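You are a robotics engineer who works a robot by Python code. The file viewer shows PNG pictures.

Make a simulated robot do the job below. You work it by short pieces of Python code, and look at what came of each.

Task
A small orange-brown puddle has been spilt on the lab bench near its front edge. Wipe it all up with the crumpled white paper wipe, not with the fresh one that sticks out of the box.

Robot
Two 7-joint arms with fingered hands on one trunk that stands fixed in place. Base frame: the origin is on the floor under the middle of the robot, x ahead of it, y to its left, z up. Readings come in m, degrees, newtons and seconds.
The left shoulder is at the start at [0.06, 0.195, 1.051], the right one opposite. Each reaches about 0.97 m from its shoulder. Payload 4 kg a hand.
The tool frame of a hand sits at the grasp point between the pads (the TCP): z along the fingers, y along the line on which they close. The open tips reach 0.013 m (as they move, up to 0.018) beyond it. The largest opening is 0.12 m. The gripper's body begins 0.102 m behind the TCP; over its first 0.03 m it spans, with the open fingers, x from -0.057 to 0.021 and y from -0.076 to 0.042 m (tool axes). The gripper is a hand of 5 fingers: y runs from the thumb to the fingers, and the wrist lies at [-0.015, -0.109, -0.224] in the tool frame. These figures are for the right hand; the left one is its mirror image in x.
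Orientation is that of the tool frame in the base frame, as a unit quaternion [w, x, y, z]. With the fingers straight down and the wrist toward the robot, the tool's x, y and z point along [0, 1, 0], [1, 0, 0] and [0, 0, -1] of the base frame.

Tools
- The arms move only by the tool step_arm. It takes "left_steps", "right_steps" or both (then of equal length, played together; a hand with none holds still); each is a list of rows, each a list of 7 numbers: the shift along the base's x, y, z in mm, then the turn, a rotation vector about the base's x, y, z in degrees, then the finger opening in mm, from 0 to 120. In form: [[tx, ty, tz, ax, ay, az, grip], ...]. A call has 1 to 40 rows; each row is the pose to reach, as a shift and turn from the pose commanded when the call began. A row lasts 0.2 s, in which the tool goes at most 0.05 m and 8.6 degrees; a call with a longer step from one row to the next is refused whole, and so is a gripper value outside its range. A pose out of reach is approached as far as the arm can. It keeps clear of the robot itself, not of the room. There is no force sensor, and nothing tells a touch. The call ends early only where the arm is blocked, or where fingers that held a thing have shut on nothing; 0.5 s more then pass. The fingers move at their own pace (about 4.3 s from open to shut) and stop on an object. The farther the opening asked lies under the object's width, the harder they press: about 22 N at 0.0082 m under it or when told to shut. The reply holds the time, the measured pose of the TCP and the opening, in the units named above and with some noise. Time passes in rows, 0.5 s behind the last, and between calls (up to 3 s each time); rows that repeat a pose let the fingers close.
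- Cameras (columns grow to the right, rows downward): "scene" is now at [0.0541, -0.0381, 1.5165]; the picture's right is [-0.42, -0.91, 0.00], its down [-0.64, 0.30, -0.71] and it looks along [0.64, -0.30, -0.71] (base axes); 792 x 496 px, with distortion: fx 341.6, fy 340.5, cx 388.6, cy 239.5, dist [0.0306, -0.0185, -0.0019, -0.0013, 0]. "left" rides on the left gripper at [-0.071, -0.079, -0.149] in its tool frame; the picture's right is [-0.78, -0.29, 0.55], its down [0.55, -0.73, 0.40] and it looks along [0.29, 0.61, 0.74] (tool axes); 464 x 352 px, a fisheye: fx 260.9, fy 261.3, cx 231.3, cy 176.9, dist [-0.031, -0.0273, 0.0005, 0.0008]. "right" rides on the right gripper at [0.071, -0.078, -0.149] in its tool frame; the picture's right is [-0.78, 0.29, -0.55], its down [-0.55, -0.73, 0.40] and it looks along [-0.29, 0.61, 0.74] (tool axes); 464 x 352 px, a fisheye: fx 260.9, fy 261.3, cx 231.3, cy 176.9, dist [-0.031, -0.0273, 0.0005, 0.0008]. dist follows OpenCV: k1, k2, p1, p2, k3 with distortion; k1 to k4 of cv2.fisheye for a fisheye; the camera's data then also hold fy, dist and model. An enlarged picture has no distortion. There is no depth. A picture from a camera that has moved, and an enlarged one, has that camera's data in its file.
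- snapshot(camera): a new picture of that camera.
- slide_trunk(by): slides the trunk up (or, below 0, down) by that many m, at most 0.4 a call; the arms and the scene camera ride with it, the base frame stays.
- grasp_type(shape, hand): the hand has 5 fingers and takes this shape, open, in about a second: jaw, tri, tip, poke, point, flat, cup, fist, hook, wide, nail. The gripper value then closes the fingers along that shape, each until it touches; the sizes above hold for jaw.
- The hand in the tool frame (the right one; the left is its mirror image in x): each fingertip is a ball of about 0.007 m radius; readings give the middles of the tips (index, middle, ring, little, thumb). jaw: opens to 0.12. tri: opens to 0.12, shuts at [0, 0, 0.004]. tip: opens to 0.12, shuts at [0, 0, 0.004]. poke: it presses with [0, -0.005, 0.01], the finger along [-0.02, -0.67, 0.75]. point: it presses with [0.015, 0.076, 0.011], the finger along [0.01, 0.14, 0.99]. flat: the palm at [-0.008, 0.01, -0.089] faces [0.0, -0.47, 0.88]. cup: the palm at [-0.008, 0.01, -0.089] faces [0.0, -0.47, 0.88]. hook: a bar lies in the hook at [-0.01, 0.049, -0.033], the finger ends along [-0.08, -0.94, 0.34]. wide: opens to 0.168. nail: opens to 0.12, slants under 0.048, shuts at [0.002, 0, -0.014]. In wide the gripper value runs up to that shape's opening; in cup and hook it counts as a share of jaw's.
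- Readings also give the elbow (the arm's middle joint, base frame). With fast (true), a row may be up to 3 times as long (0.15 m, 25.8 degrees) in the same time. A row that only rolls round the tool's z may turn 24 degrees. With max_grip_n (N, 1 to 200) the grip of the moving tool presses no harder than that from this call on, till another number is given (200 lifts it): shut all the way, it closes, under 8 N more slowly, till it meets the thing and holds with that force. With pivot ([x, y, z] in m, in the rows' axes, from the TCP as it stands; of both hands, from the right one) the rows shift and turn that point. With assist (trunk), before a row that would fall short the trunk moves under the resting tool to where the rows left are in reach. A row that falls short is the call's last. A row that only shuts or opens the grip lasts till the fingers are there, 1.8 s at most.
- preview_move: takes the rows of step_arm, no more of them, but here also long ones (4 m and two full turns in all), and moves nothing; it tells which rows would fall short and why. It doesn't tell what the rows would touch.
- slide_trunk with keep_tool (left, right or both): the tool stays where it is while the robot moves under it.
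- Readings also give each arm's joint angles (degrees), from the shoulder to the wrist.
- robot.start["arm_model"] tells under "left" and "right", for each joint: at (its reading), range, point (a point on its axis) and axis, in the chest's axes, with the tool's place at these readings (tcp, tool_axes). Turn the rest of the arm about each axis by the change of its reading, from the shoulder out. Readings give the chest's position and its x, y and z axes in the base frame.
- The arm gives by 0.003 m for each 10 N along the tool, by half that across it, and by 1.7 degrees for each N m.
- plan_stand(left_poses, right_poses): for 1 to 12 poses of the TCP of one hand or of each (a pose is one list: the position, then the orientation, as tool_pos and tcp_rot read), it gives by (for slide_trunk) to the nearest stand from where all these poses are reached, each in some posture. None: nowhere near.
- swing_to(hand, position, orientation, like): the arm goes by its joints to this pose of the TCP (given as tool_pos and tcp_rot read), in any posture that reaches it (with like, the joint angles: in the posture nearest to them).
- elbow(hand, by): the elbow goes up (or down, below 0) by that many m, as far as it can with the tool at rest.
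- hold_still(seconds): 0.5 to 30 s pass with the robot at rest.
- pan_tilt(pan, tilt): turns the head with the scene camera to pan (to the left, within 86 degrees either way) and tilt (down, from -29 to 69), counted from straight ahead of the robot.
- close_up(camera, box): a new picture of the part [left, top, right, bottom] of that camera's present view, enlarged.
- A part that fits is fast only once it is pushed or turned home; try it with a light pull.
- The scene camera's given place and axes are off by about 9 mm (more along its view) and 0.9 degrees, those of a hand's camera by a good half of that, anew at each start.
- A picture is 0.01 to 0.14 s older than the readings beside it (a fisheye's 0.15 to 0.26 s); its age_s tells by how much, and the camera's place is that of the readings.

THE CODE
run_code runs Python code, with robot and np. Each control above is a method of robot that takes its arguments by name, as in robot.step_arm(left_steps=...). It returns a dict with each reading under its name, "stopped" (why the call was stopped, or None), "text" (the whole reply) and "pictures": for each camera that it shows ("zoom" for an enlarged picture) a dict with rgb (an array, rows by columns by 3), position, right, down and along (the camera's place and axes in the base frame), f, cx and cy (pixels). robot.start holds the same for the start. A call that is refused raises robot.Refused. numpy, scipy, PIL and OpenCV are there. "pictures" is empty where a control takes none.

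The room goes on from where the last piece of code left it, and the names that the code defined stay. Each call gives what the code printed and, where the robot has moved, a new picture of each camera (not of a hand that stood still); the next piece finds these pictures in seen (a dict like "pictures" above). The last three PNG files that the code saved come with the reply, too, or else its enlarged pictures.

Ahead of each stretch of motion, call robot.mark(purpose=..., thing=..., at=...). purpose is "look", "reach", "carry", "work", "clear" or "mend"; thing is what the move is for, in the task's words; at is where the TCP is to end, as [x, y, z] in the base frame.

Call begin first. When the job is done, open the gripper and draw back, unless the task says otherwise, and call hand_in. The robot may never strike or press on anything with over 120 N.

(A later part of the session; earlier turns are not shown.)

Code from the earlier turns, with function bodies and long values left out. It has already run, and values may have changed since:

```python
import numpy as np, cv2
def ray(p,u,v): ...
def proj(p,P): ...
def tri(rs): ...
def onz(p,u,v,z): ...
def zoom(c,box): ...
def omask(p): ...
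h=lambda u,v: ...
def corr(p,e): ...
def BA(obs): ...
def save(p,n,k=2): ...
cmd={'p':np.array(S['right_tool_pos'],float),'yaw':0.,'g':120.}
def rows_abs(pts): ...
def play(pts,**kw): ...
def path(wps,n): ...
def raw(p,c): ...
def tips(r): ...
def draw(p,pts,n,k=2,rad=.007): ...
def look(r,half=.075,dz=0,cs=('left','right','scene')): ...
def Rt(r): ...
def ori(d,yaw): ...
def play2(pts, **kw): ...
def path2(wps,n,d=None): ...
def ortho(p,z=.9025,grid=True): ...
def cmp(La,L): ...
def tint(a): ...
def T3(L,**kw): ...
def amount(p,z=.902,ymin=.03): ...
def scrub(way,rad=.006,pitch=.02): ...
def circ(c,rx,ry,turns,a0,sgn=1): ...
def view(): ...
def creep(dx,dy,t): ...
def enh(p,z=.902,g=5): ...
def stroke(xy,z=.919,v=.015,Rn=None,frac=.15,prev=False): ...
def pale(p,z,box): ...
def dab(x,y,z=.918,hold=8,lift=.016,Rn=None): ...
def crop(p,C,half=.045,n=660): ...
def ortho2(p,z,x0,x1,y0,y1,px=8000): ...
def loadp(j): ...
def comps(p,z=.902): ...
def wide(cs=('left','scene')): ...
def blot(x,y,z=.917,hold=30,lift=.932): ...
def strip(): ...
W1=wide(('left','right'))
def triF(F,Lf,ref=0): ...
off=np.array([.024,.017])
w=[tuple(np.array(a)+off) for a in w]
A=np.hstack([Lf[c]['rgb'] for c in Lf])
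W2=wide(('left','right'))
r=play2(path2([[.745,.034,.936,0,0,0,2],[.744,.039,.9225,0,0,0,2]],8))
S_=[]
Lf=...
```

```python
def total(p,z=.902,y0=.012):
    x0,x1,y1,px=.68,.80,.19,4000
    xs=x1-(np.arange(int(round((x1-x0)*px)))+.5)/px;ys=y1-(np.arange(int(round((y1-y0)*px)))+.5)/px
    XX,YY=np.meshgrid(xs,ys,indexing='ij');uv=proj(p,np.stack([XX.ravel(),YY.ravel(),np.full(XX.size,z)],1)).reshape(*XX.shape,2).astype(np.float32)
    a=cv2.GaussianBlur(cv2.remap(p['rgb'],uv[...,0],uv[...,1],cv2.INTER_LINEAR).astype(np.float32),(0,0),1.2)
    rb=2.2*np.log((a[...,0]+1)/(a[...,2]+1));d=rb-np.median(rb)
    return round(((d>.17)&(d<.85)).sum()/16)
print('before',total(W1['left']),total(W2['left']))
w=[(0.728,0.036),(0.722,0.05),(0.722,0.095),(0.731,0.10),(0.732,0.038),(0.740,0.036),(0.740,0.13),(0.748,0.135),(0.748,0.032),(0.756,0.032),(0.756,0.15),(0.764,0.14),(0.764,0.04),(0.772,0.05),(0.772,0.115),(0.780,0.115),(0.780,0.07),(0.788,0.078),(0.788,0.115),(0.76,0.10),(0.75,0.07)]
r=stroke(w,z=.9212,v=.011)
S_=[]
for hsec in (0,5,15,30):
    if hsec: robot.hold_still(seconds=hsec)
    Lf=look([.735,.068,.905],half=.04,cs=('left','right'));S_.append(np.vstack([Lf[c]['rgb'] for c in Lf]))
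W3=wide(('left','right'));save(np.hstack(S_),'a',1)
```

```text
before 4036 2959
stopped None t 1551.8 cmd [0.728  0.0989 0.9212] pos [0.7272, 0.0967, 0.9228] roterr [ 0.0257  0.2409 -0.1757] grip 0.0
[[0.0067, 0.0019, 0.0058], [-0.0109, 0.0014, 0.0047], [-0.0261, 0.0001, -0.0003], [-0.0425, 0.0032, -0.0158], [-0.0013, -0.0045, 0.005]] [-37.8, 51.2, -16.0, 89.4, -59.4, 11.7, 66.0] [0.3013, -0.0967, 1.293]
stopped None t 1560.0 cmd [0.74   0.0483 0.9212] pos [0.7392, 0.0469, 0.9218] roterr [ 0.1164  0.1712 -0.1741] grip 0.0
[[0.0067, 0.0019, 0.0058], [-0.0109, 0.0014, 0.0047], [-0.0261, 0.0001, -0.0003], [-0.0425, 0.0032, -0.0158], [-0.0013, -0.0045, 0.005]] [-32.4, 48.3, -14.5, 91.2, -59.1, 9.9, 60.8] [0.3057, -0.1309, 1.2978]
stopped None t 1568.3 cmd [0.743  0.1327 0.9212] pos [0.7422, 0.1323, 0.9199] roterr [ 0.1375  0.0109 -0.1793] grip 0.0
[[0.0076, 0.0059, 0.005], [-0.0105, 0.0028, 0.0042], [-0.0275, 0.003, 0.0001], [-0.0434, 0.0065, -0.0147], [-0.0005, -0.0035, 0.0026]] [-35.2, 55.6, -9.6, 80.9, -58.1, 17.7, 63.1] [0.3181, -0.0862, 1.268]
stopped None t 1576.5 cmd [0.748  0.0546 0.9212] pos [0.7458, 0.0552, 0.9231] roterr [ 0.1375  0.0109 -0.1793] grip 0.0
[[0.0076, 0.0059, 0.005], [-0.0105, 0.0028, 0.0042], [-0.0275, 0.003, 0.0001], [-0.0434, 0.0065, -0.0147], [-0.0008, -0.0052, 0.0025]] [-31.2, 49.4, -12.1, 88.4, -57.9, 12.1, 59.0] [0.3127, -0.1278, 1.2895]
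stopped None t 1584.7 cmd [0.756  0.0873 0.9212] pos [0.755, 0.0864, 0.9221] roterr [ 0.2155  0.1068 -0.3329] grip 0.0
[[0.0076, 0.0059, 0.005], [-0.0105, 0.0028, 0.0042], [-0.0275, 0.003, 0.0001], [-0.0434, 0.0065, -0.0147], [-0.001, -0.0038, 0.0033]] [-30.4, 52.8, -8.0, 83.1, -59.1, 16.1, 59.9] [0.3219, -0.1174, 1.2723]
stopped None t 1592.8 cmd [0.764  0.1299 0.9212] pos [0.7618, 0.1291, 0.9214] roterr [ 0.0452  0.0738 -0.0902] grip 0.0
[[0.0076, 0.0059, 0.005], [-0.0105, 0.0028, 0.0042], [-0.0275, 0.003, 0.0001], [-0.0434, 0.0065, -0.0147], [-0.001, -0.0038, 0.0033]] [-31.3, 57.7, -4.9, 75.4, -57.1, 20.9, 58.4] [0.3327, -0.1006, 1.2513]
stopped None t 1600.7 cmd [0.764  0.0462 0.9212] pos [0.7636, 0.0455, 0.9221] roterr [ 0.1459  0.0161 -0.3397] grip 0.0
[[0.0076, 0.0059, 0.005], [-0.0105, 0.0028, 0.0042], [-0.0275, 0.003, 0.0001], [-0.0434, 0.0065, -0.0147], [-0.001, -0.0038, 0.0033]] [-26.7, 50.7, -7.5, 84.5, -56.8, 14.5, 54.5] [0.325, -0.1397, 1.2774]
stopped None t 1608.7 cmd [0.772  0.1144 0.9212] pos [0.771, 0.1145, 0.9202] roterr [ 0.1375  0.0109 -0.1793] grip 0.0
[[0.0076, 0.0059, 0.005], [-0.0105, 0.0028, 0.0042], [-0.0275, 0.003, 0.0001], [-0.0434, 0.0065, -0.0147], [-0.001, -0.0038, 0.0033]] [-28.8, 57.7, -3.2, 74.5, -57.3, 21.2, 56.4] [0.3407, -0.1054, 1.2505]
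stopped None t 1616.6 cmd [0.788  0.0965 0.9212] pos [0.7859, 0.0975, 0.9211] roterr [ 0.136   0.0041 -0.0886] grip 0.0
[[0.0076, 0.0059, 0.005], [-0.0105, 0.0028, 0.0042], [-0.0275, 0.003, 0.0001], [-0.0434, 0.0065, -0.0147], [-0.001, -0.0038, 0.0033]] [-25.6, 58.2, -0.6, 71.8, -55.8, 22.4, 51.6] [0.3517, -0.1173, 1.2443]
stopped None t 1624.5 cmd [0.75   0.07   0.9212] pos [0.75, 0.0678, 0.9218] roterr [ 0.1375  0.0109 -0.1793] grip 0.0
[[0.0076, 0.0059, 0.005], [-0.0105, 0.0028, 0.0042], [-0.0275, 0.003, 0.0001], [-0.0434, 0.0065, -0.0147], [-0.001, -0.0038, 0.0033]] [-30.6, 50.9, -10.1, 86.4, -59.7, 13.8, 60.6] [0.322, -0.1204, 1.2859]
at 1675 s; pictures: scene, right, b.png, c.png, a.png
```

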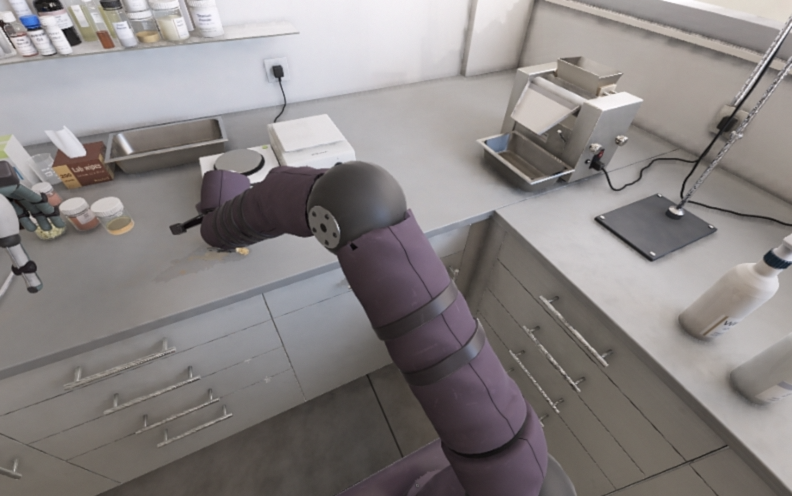

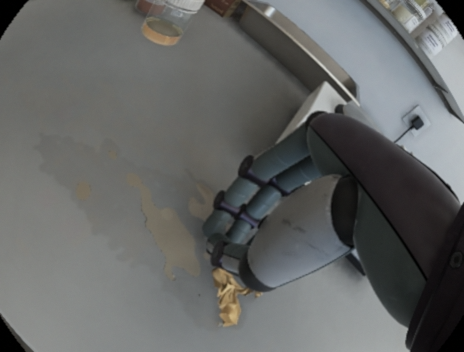

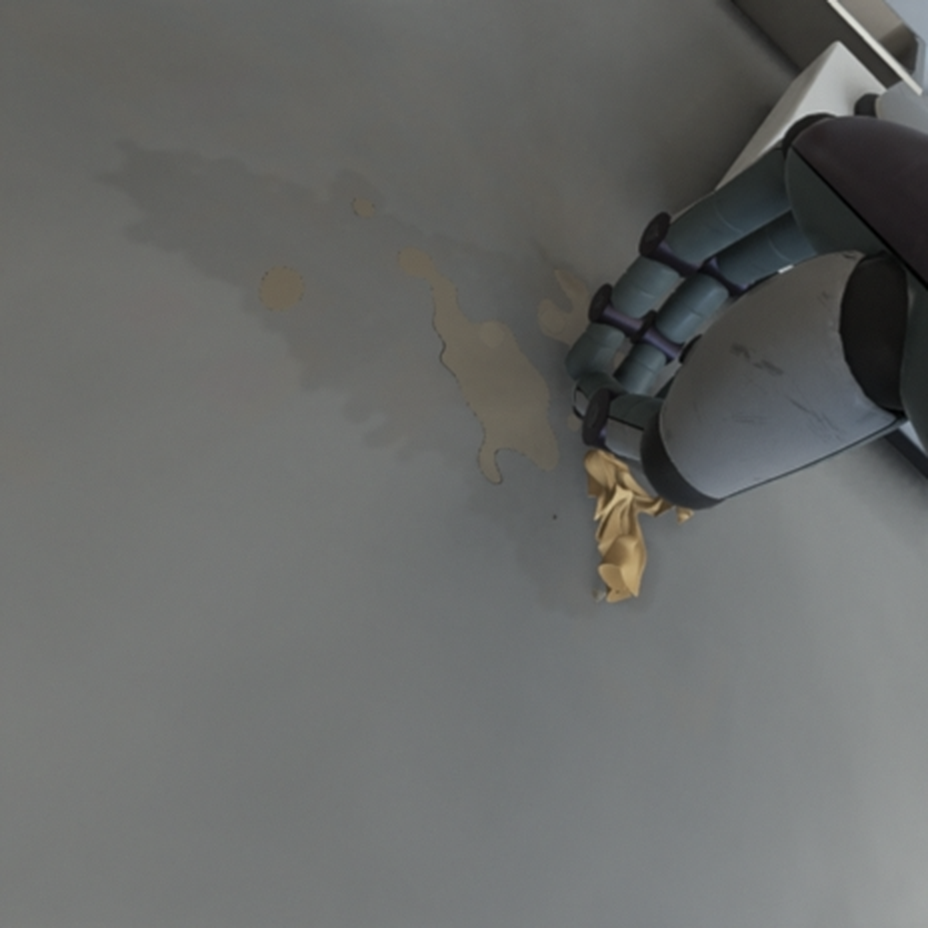

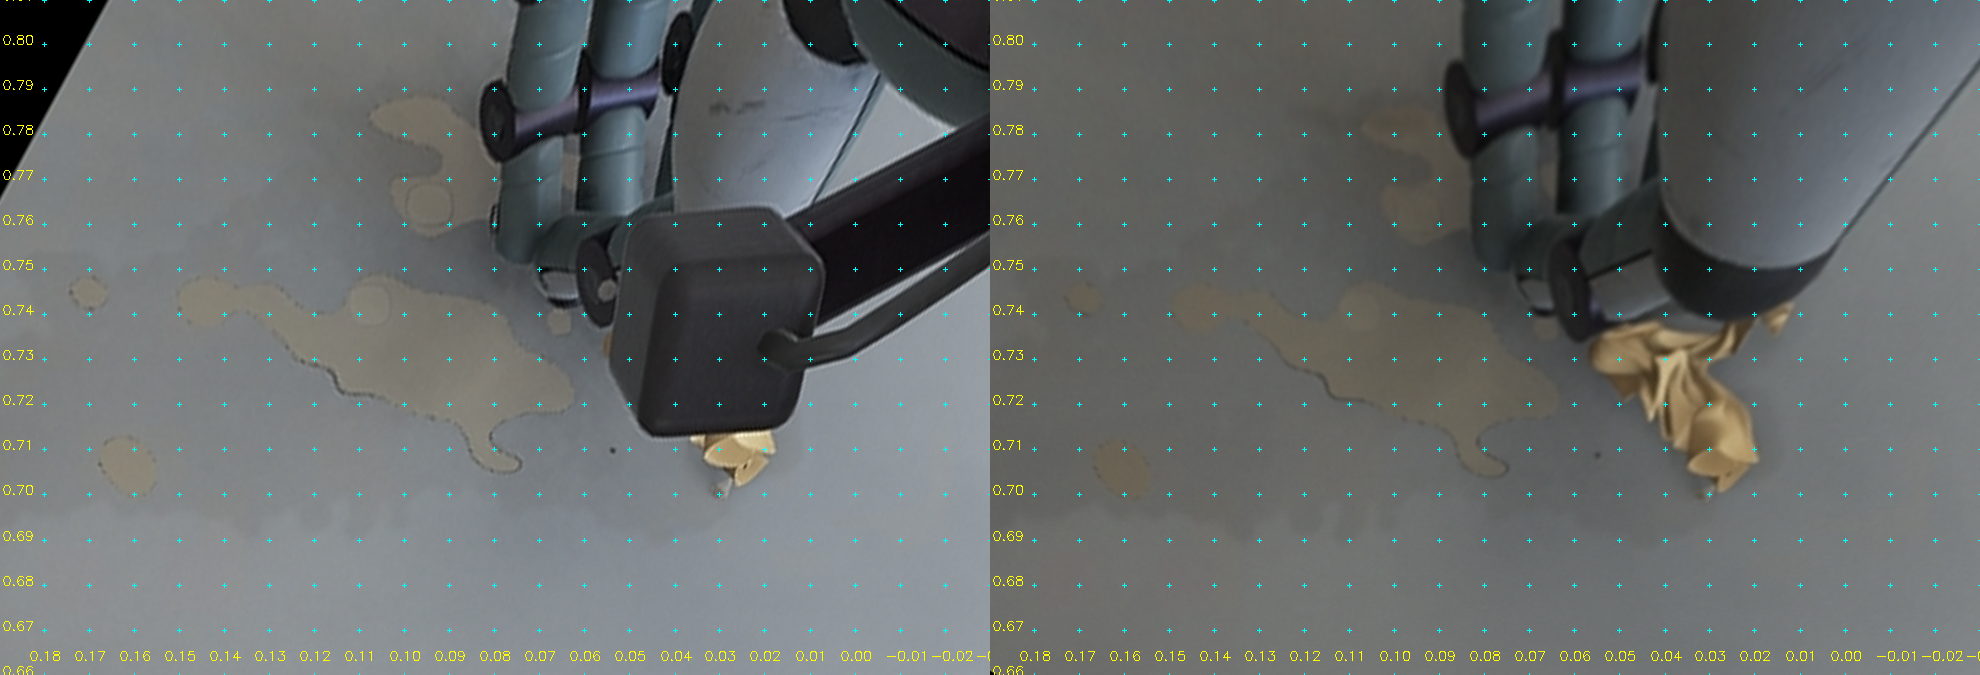

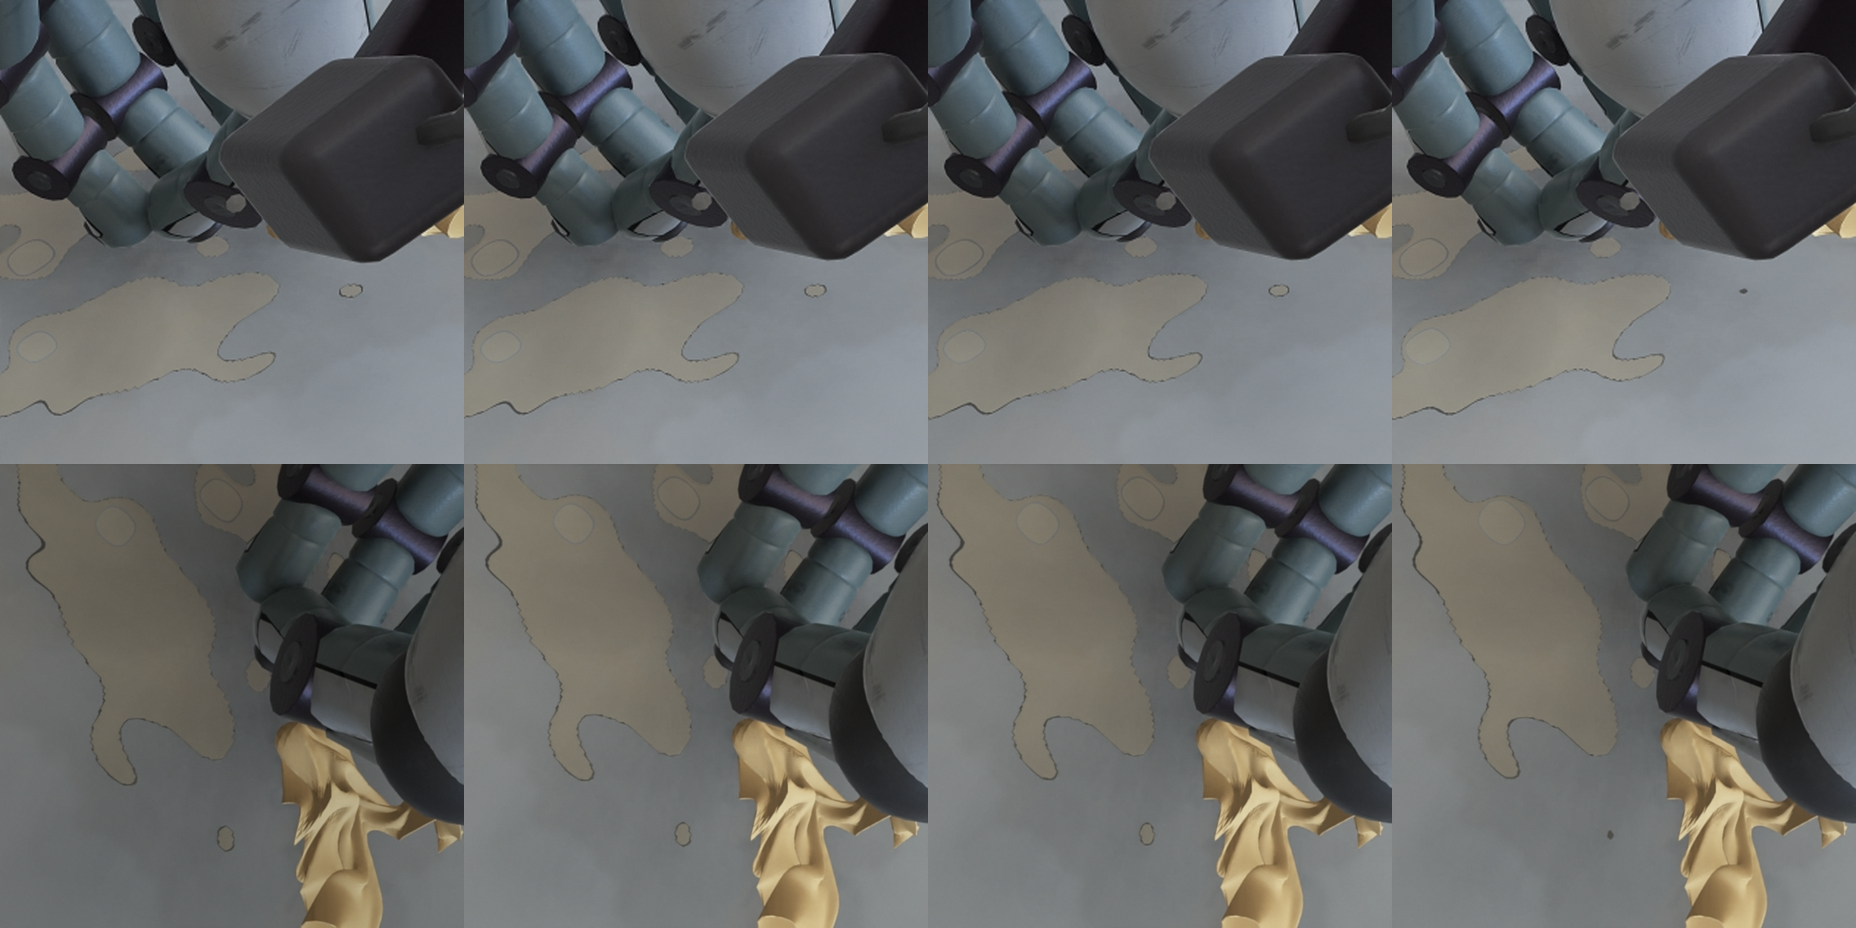

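```python
robot.mark(purpose='mend',thing='crumpled white paper wipe',at=[.727,-.002,.9148])
r=play2(path2([[.749,.064,.938,0,0,0,2],[.732,.012,.944,0,0,0,2],[.727,-.002,.93,0,0,0,2],[.727,-.002,.9148,0,0,0,2]],16))
A=strip()
r=stroke([(0.727,0.03),(0.730,0.078)],z=.9148,v=.006)
B=strip();save(np.vstack([A,B]),'c',1)
```

```text
stopped None t 1678.0 cmd [ 0.727  -0.002   0.9148] pos [0.7255, -0.0023, 0.9141] roterr [ 0.1248  0.1765 -0.3345] grip 0.0
[[0.0068, 0.0048, 0.006], [-0.0105, 0.0028, 0.0042], [-0.0275, 0.003, 0.0001], [-0.0434, 0.0065, -0.0147], [-0.001, -0.0038, 0.0033]] [-33.9, 44.8, -21.5, 98.4, -59.2, 3.0, 60.3] [0.2952, -0.1426, 1.3112]
stopped None t 1685.1 cmd [0.7271 0.0387 0.9148] pos [0.7258, 0.0392, 0.9151] roterr [ 0.1459  0.0161 -0.3397] grip 0.0
[[0.0072, 0.0033, 0.0059], [-0.0101, 0.0015, 0.0049], [-0.0275, 0.0005, -0.0005], [-0.0435, 0.003, -0.0153], [-0.0007, -0.0055, 0.0035]] [-37.3, 47.9, -21.6, 95.4, -57.3, 5.2, 62.2] [0.2961, -0.1164, 1.3054]
stopped None t 1691.8 cmd [0.73   0.078  0.9148] pos [0.728, 0.0777, 0.916] roterr [ 0.0551  0.0857 -0.3413] grip 0.0
[[0.0072, 0.0033, 0.0059], [-0.0101, 0.0015, 0.0049], [-0.0275, 0.0005, -0.0005], [-0.0435, 0.003, -0.0153], [-0.0007, -0.0055, 0.0035]] [-37.6, 50.6, -18.2, 91.1, -58.5, 9.2, 64.7] [0.2984, -0.1008, 1.2932]
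at 1692 s; pictures: scene, right, a.png, b.png, c.png
```

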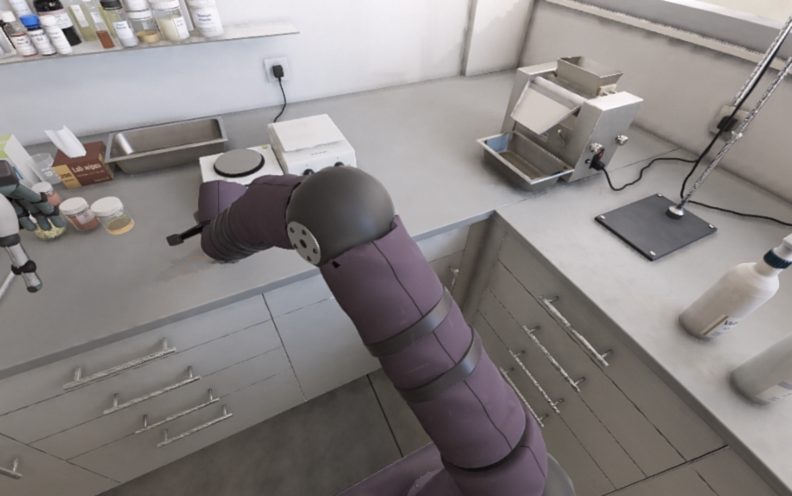

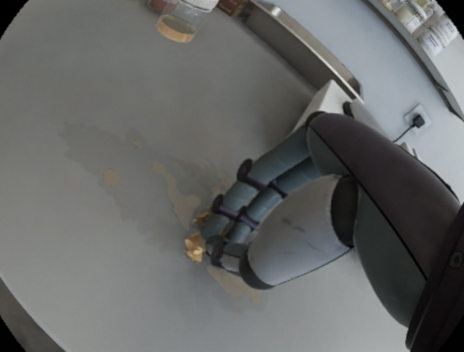

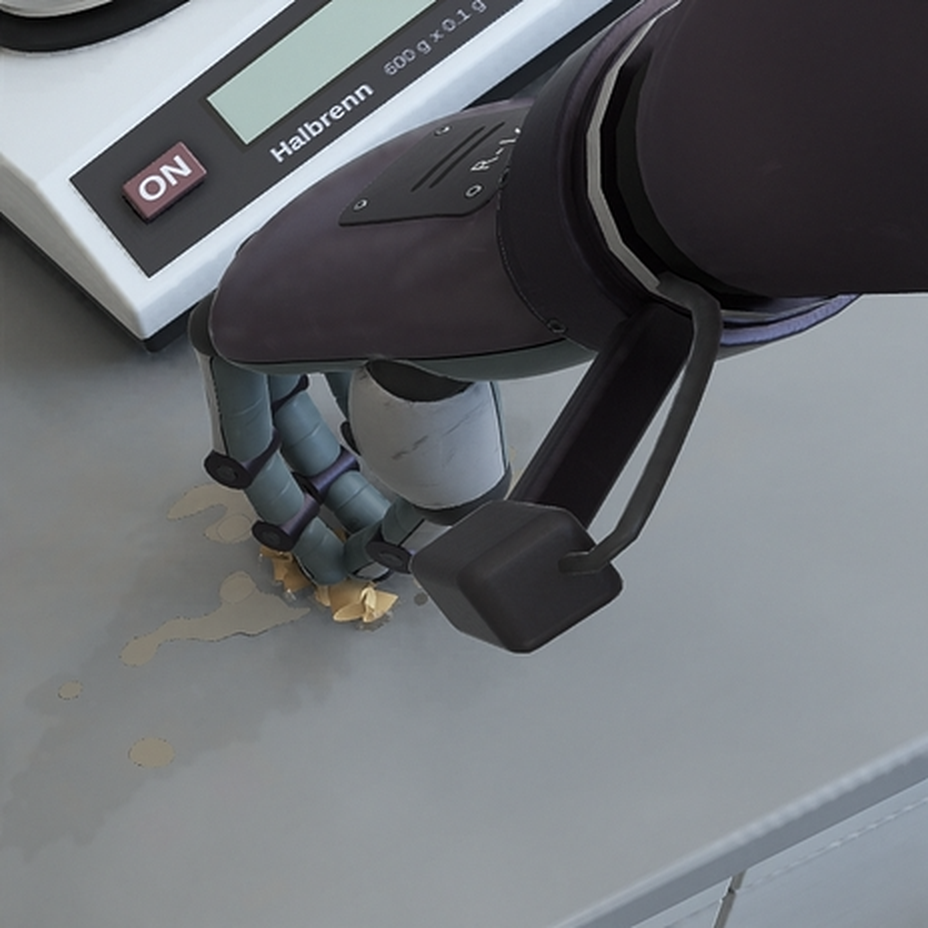

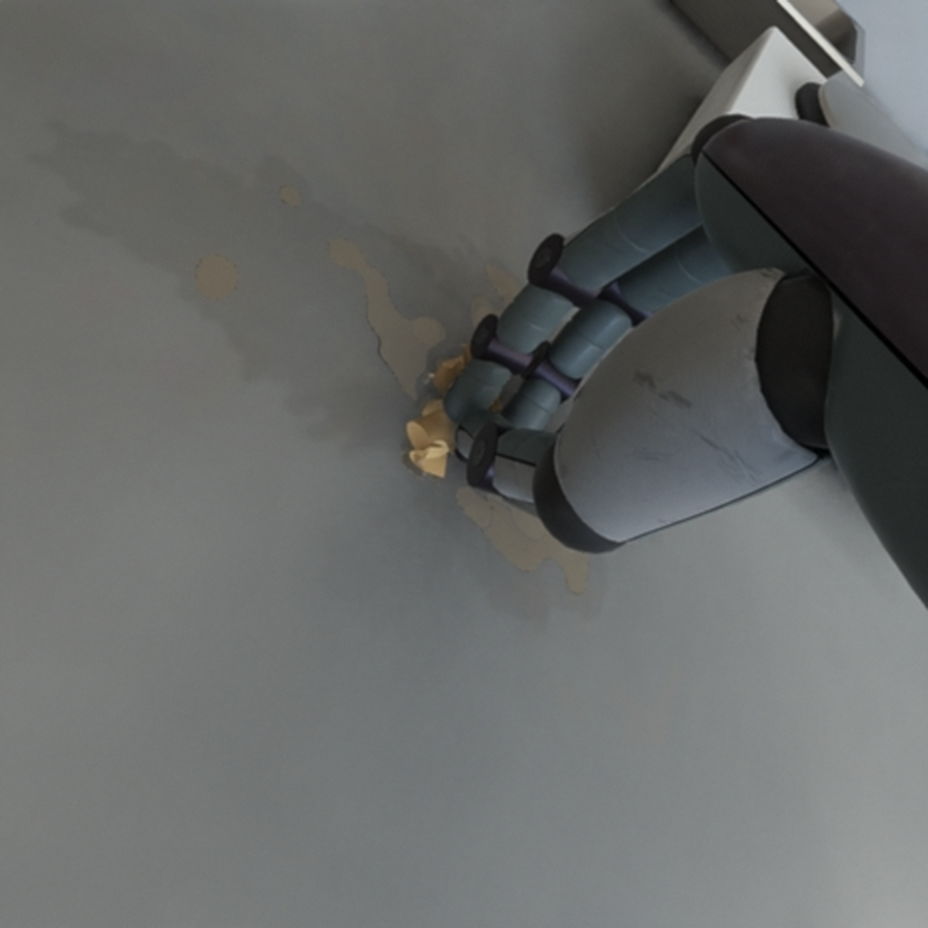

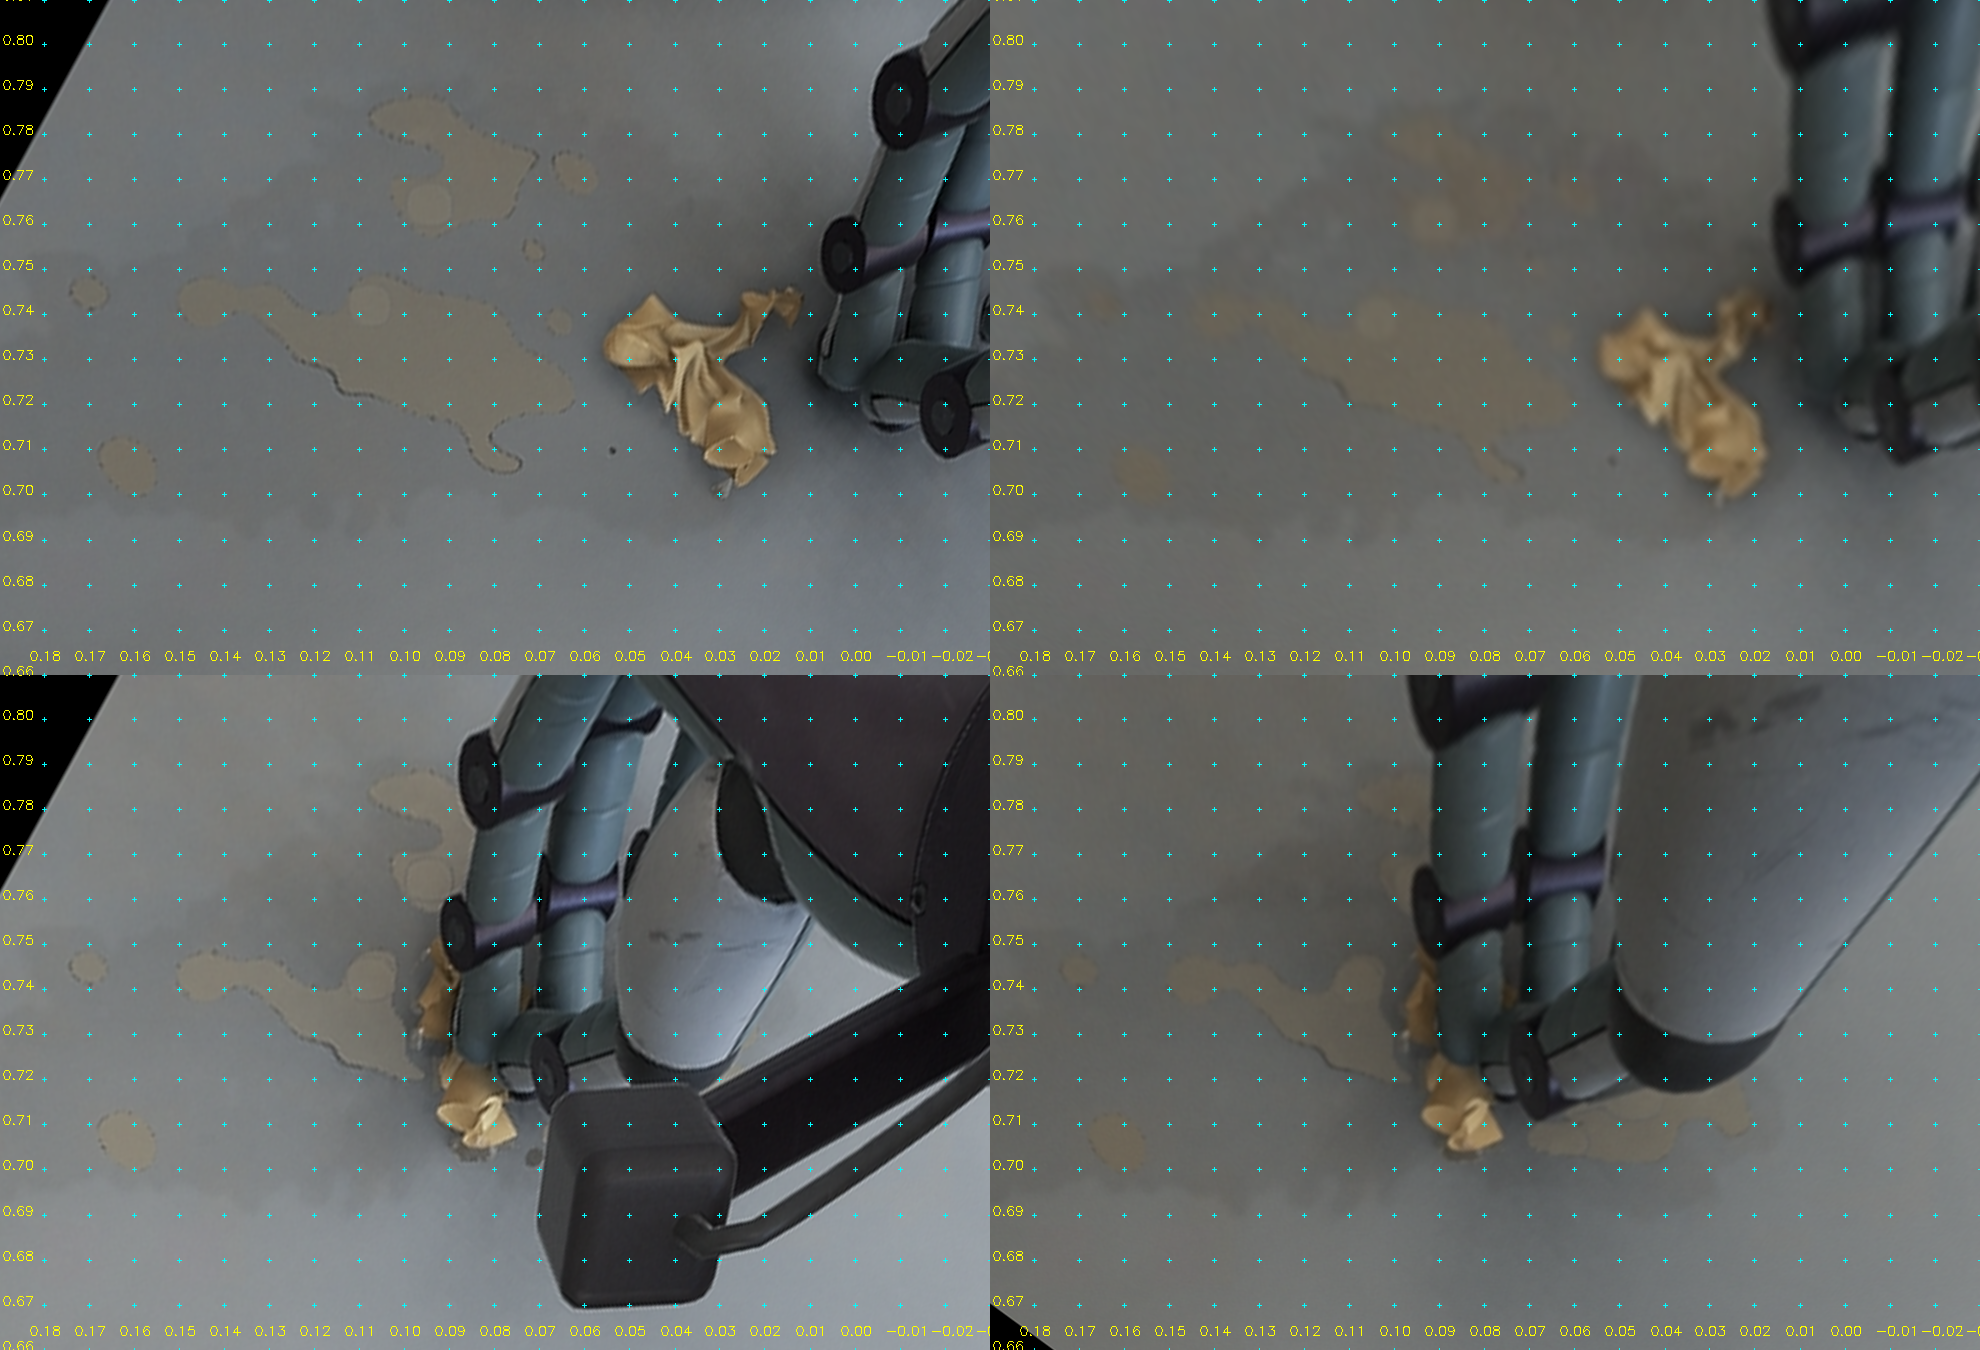

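```python
robot.mark(purpose='mend',thing='crumpled white paper wipe',at=[.728,.06,.945])
r=play2(path2([[.730,.068,.917,0,0,0,8],[.729,.062,.926,0,0,0,20],[.728,.06,.945,0,0,0,36]],9))
Lf=look([.727,.085,.905],half=.05)
save(np.hstack([ortho2(Lf[c],.905,.69,.77,.04,.12) for c in Lf]),'c',1)
```

```text
stopped None t 1693.9 cmd [0.728 0.06  0.945] pos [0.7264, 0.0596, 0.9457] roterr [ 0.1459  0.0161 -0.3397] grip 0.0348
[[0.0059, 0.0248, 0.0056], [-0.0116, 0.0243, 0.005], [-0.0279, 0.0254, 0.0002], [-0.0428, 0.028, -0.0149], [0.0, -0.0259, 0.0042]] [-33.7, 45.6, -12.6, 92.0, -57.4, 13.4, 59.5] [0.2947, -0.1295, 1.3095]
at 1695 s; pictures: scene, right, a.png, b.png, c.png
```

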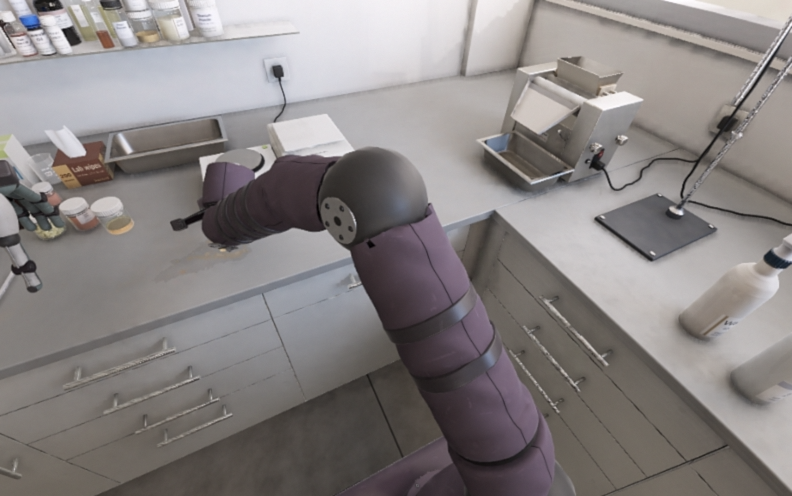

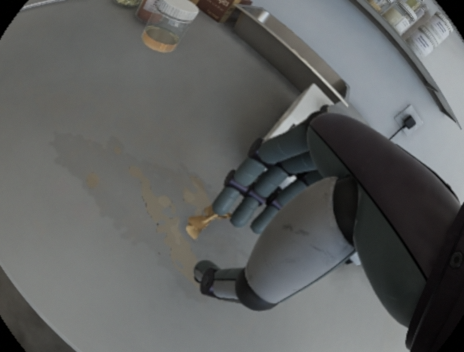

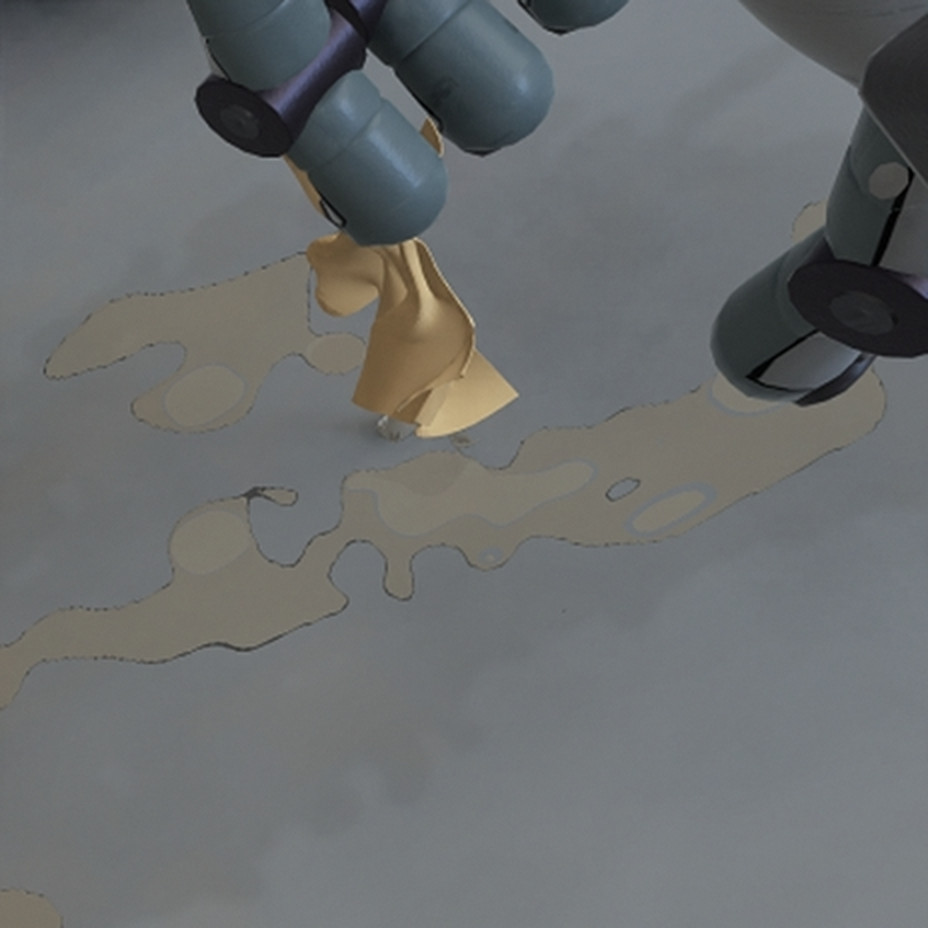

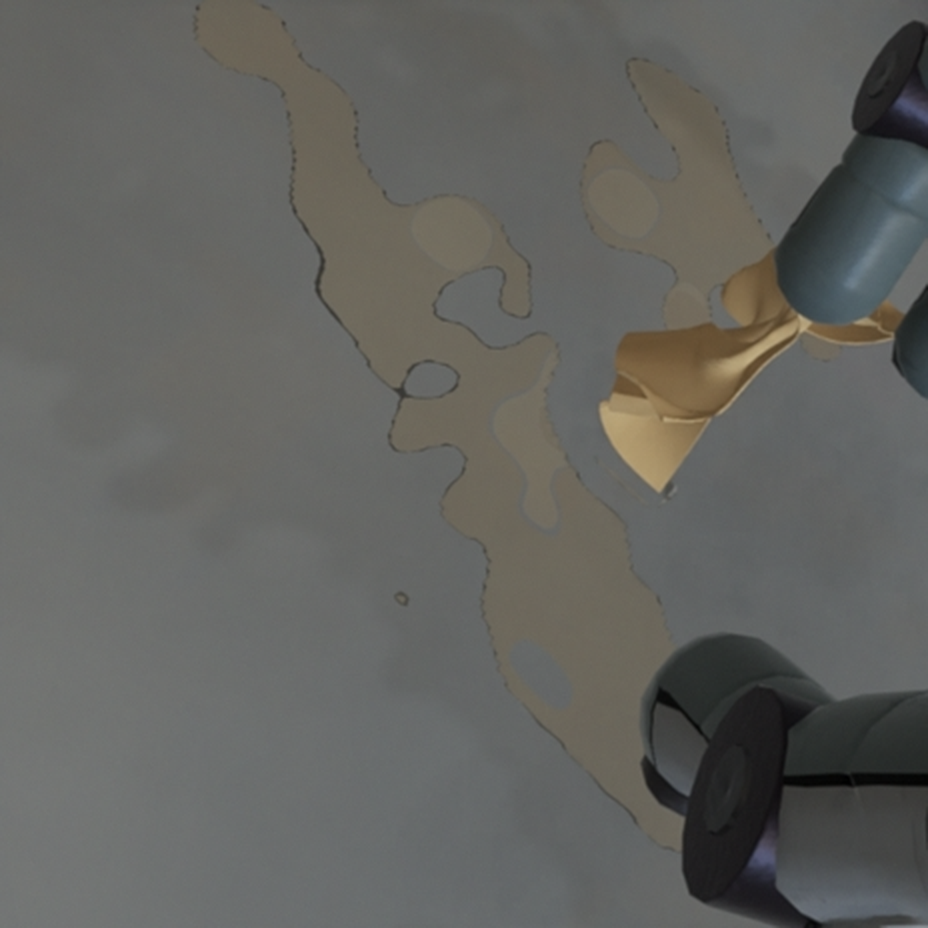

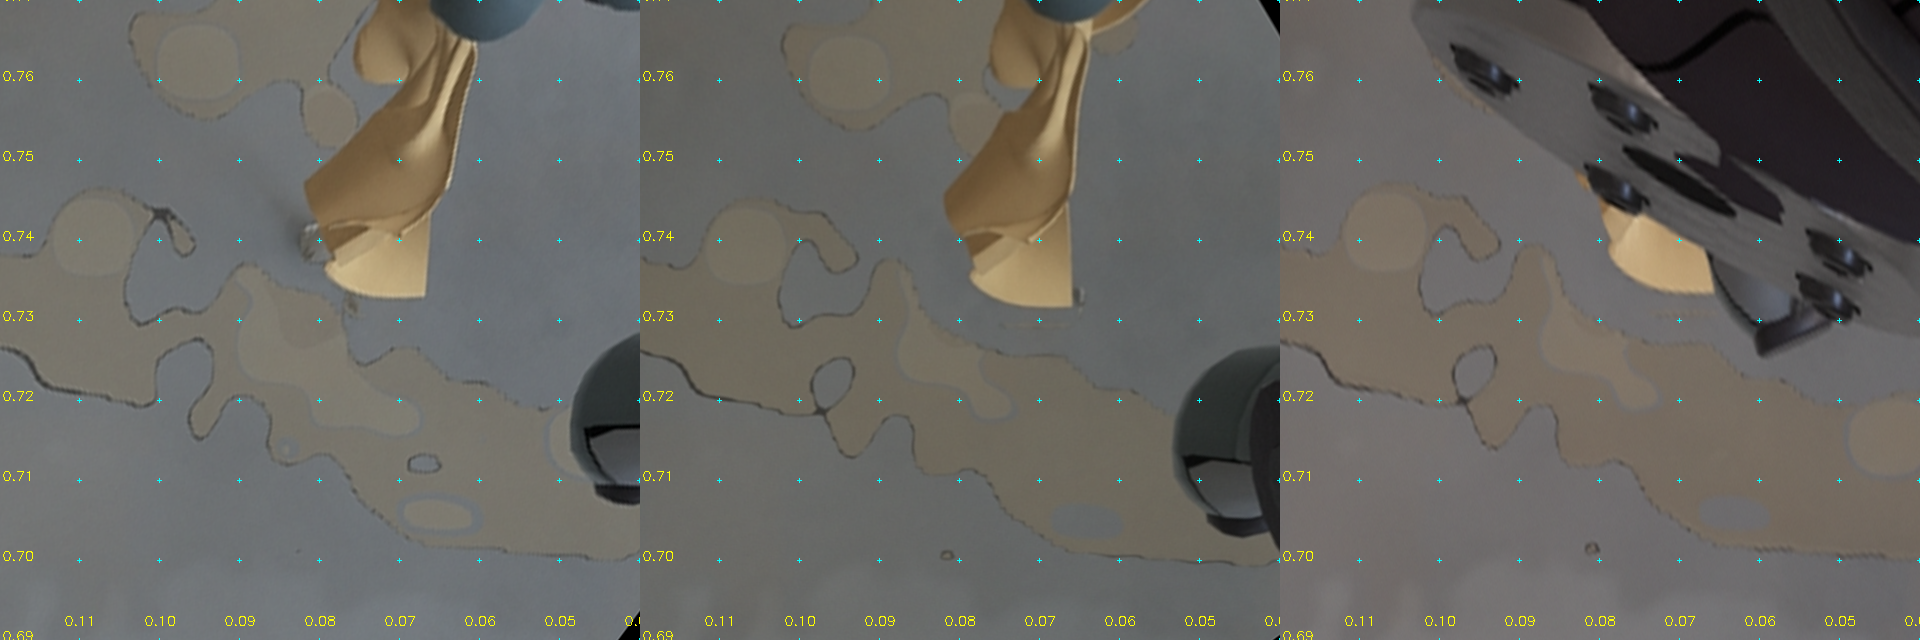

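```python
robot.mark(purpose='mend',thing='crumpled white paper wipe',at=[.740,.071,.9148])
r=play2(path2([[.735,.067,.93,0,0,0,38],[.740,.071,.9148,0,0,0,38]],8))
Lf=look([.738,.072,.908],half=.05,cs=('left','right'))
```

```text
stopped None t 1696.6 cmd [0.74   0.071  0.9148] pos [0.7373, 0.0696, 0.9152] roterr [ 0.2155  0.1068 -0.3329] grip 0.0372
[[0.0062, 0.0258, 0.005], [-0.0116, 0.0243, 0.005], [-0.0279, 0.0254, 0.0002], [-0.0419, 0.0284, -0.0148], [0.0009, -0.0271, 0.0038]] [-35.0, 50.6, -15.7, 89.4, -57.6, 10.4, 61.8] [0.3071, -0.1103, 1.2886]
at 1697 s; pictures: scene, right, a.png, b.png
```

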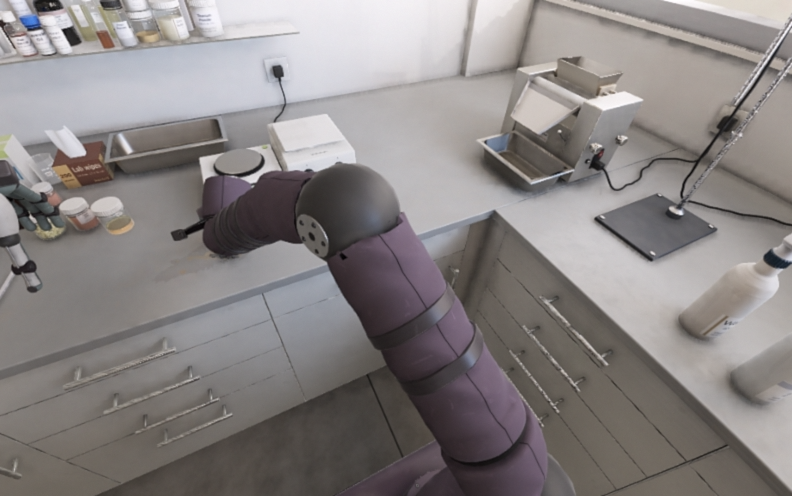

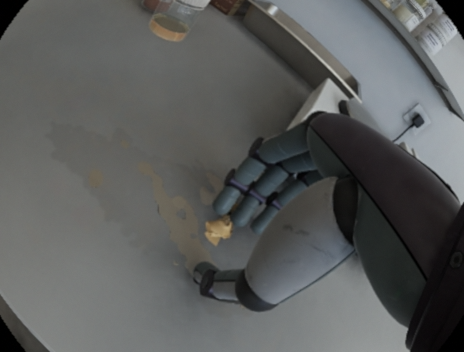

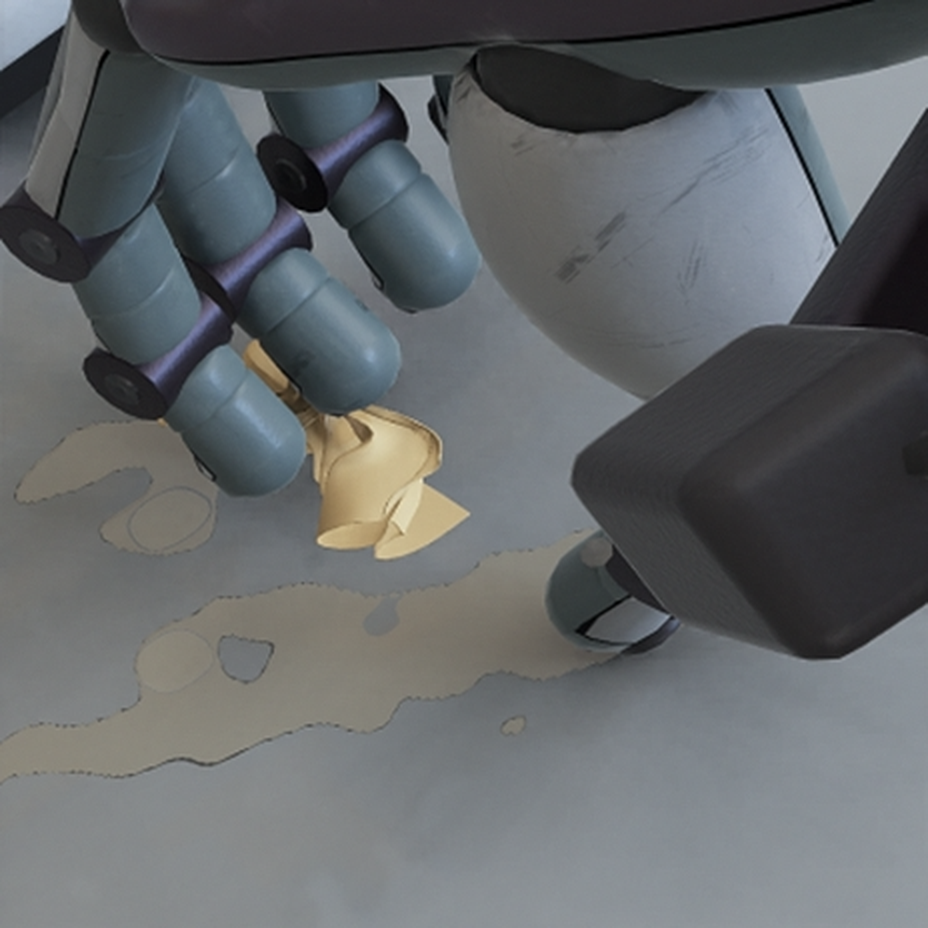

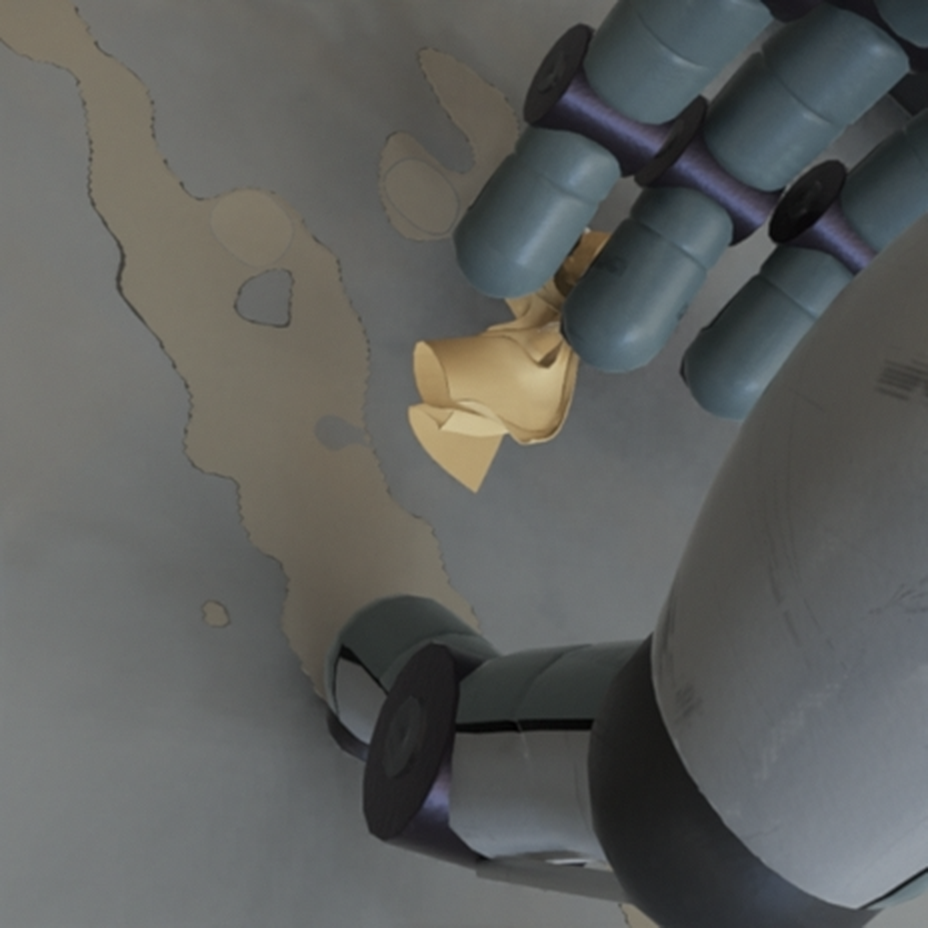

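```python
robot.mark(purpose='mend',thing='crumpled white paper wipe',at=[.752,.076,.9148])
pts=[[.740+.012*k,.071+.005*k,.9148,0,0,0,38*(1-k)] for k in np.linspace(0,1,9)[1:]]
r=play2(pts+[pts[-1]]*2,max_grip_n=12)
robot.mark(purpose='work',thing='wipe the puddle with the crumpled paper wipe',at=[.73,.03,.945])
r=play2(path2([[.751,.074,.93,0,0,0,0],[.73,.03,.945,0,0,0,0]],9))
Lf=look([.73,.03,.925],half=.05)
```

```text
stopped None t 1699.4 cmd [0.752  0.076  0.9148] pos [0.7514, 0.0759, 0.9142] roterr [ 0.1444  0.0093 -0.2491] grip 0.0001
[[0.0059, 0.0032, 0.0067], [-0.0105, 0.0004, 0.0034], [-0.0283, 0.0, -0.0004], [-0.0418, 0.0029, -0.014], [-0.0008, -0.0037, 0.0045]] [-31.9, 52.3, -11.6, 85.2, -57.1, 13.3, 59.2] [0.3186, -0.1152, 1.2778]
stopped None t 1701.8 cmd [0.73  0.03  0.945] pos [0.7295, 0.0297, 0.9457] roterr [ 0.2141  0.1001 -0.2423] grip 0.0001
[[0.0059, 0.0032, 0.0067], [-0.0107, -0.0005, 0.0046], [-0.0283, 0.0, -0.0004], [-0.0418, 0.0029, -0.014], [-0.0009, -0.0018, 0.0041]] [-30.5, 43.5, -11.8, 94.1, -59.0, 12.1, 58.4] [0.2978, -0.1495, 1.3107]
at 1702 s; pictures: scene, right, a.png, b.png, c.png
```

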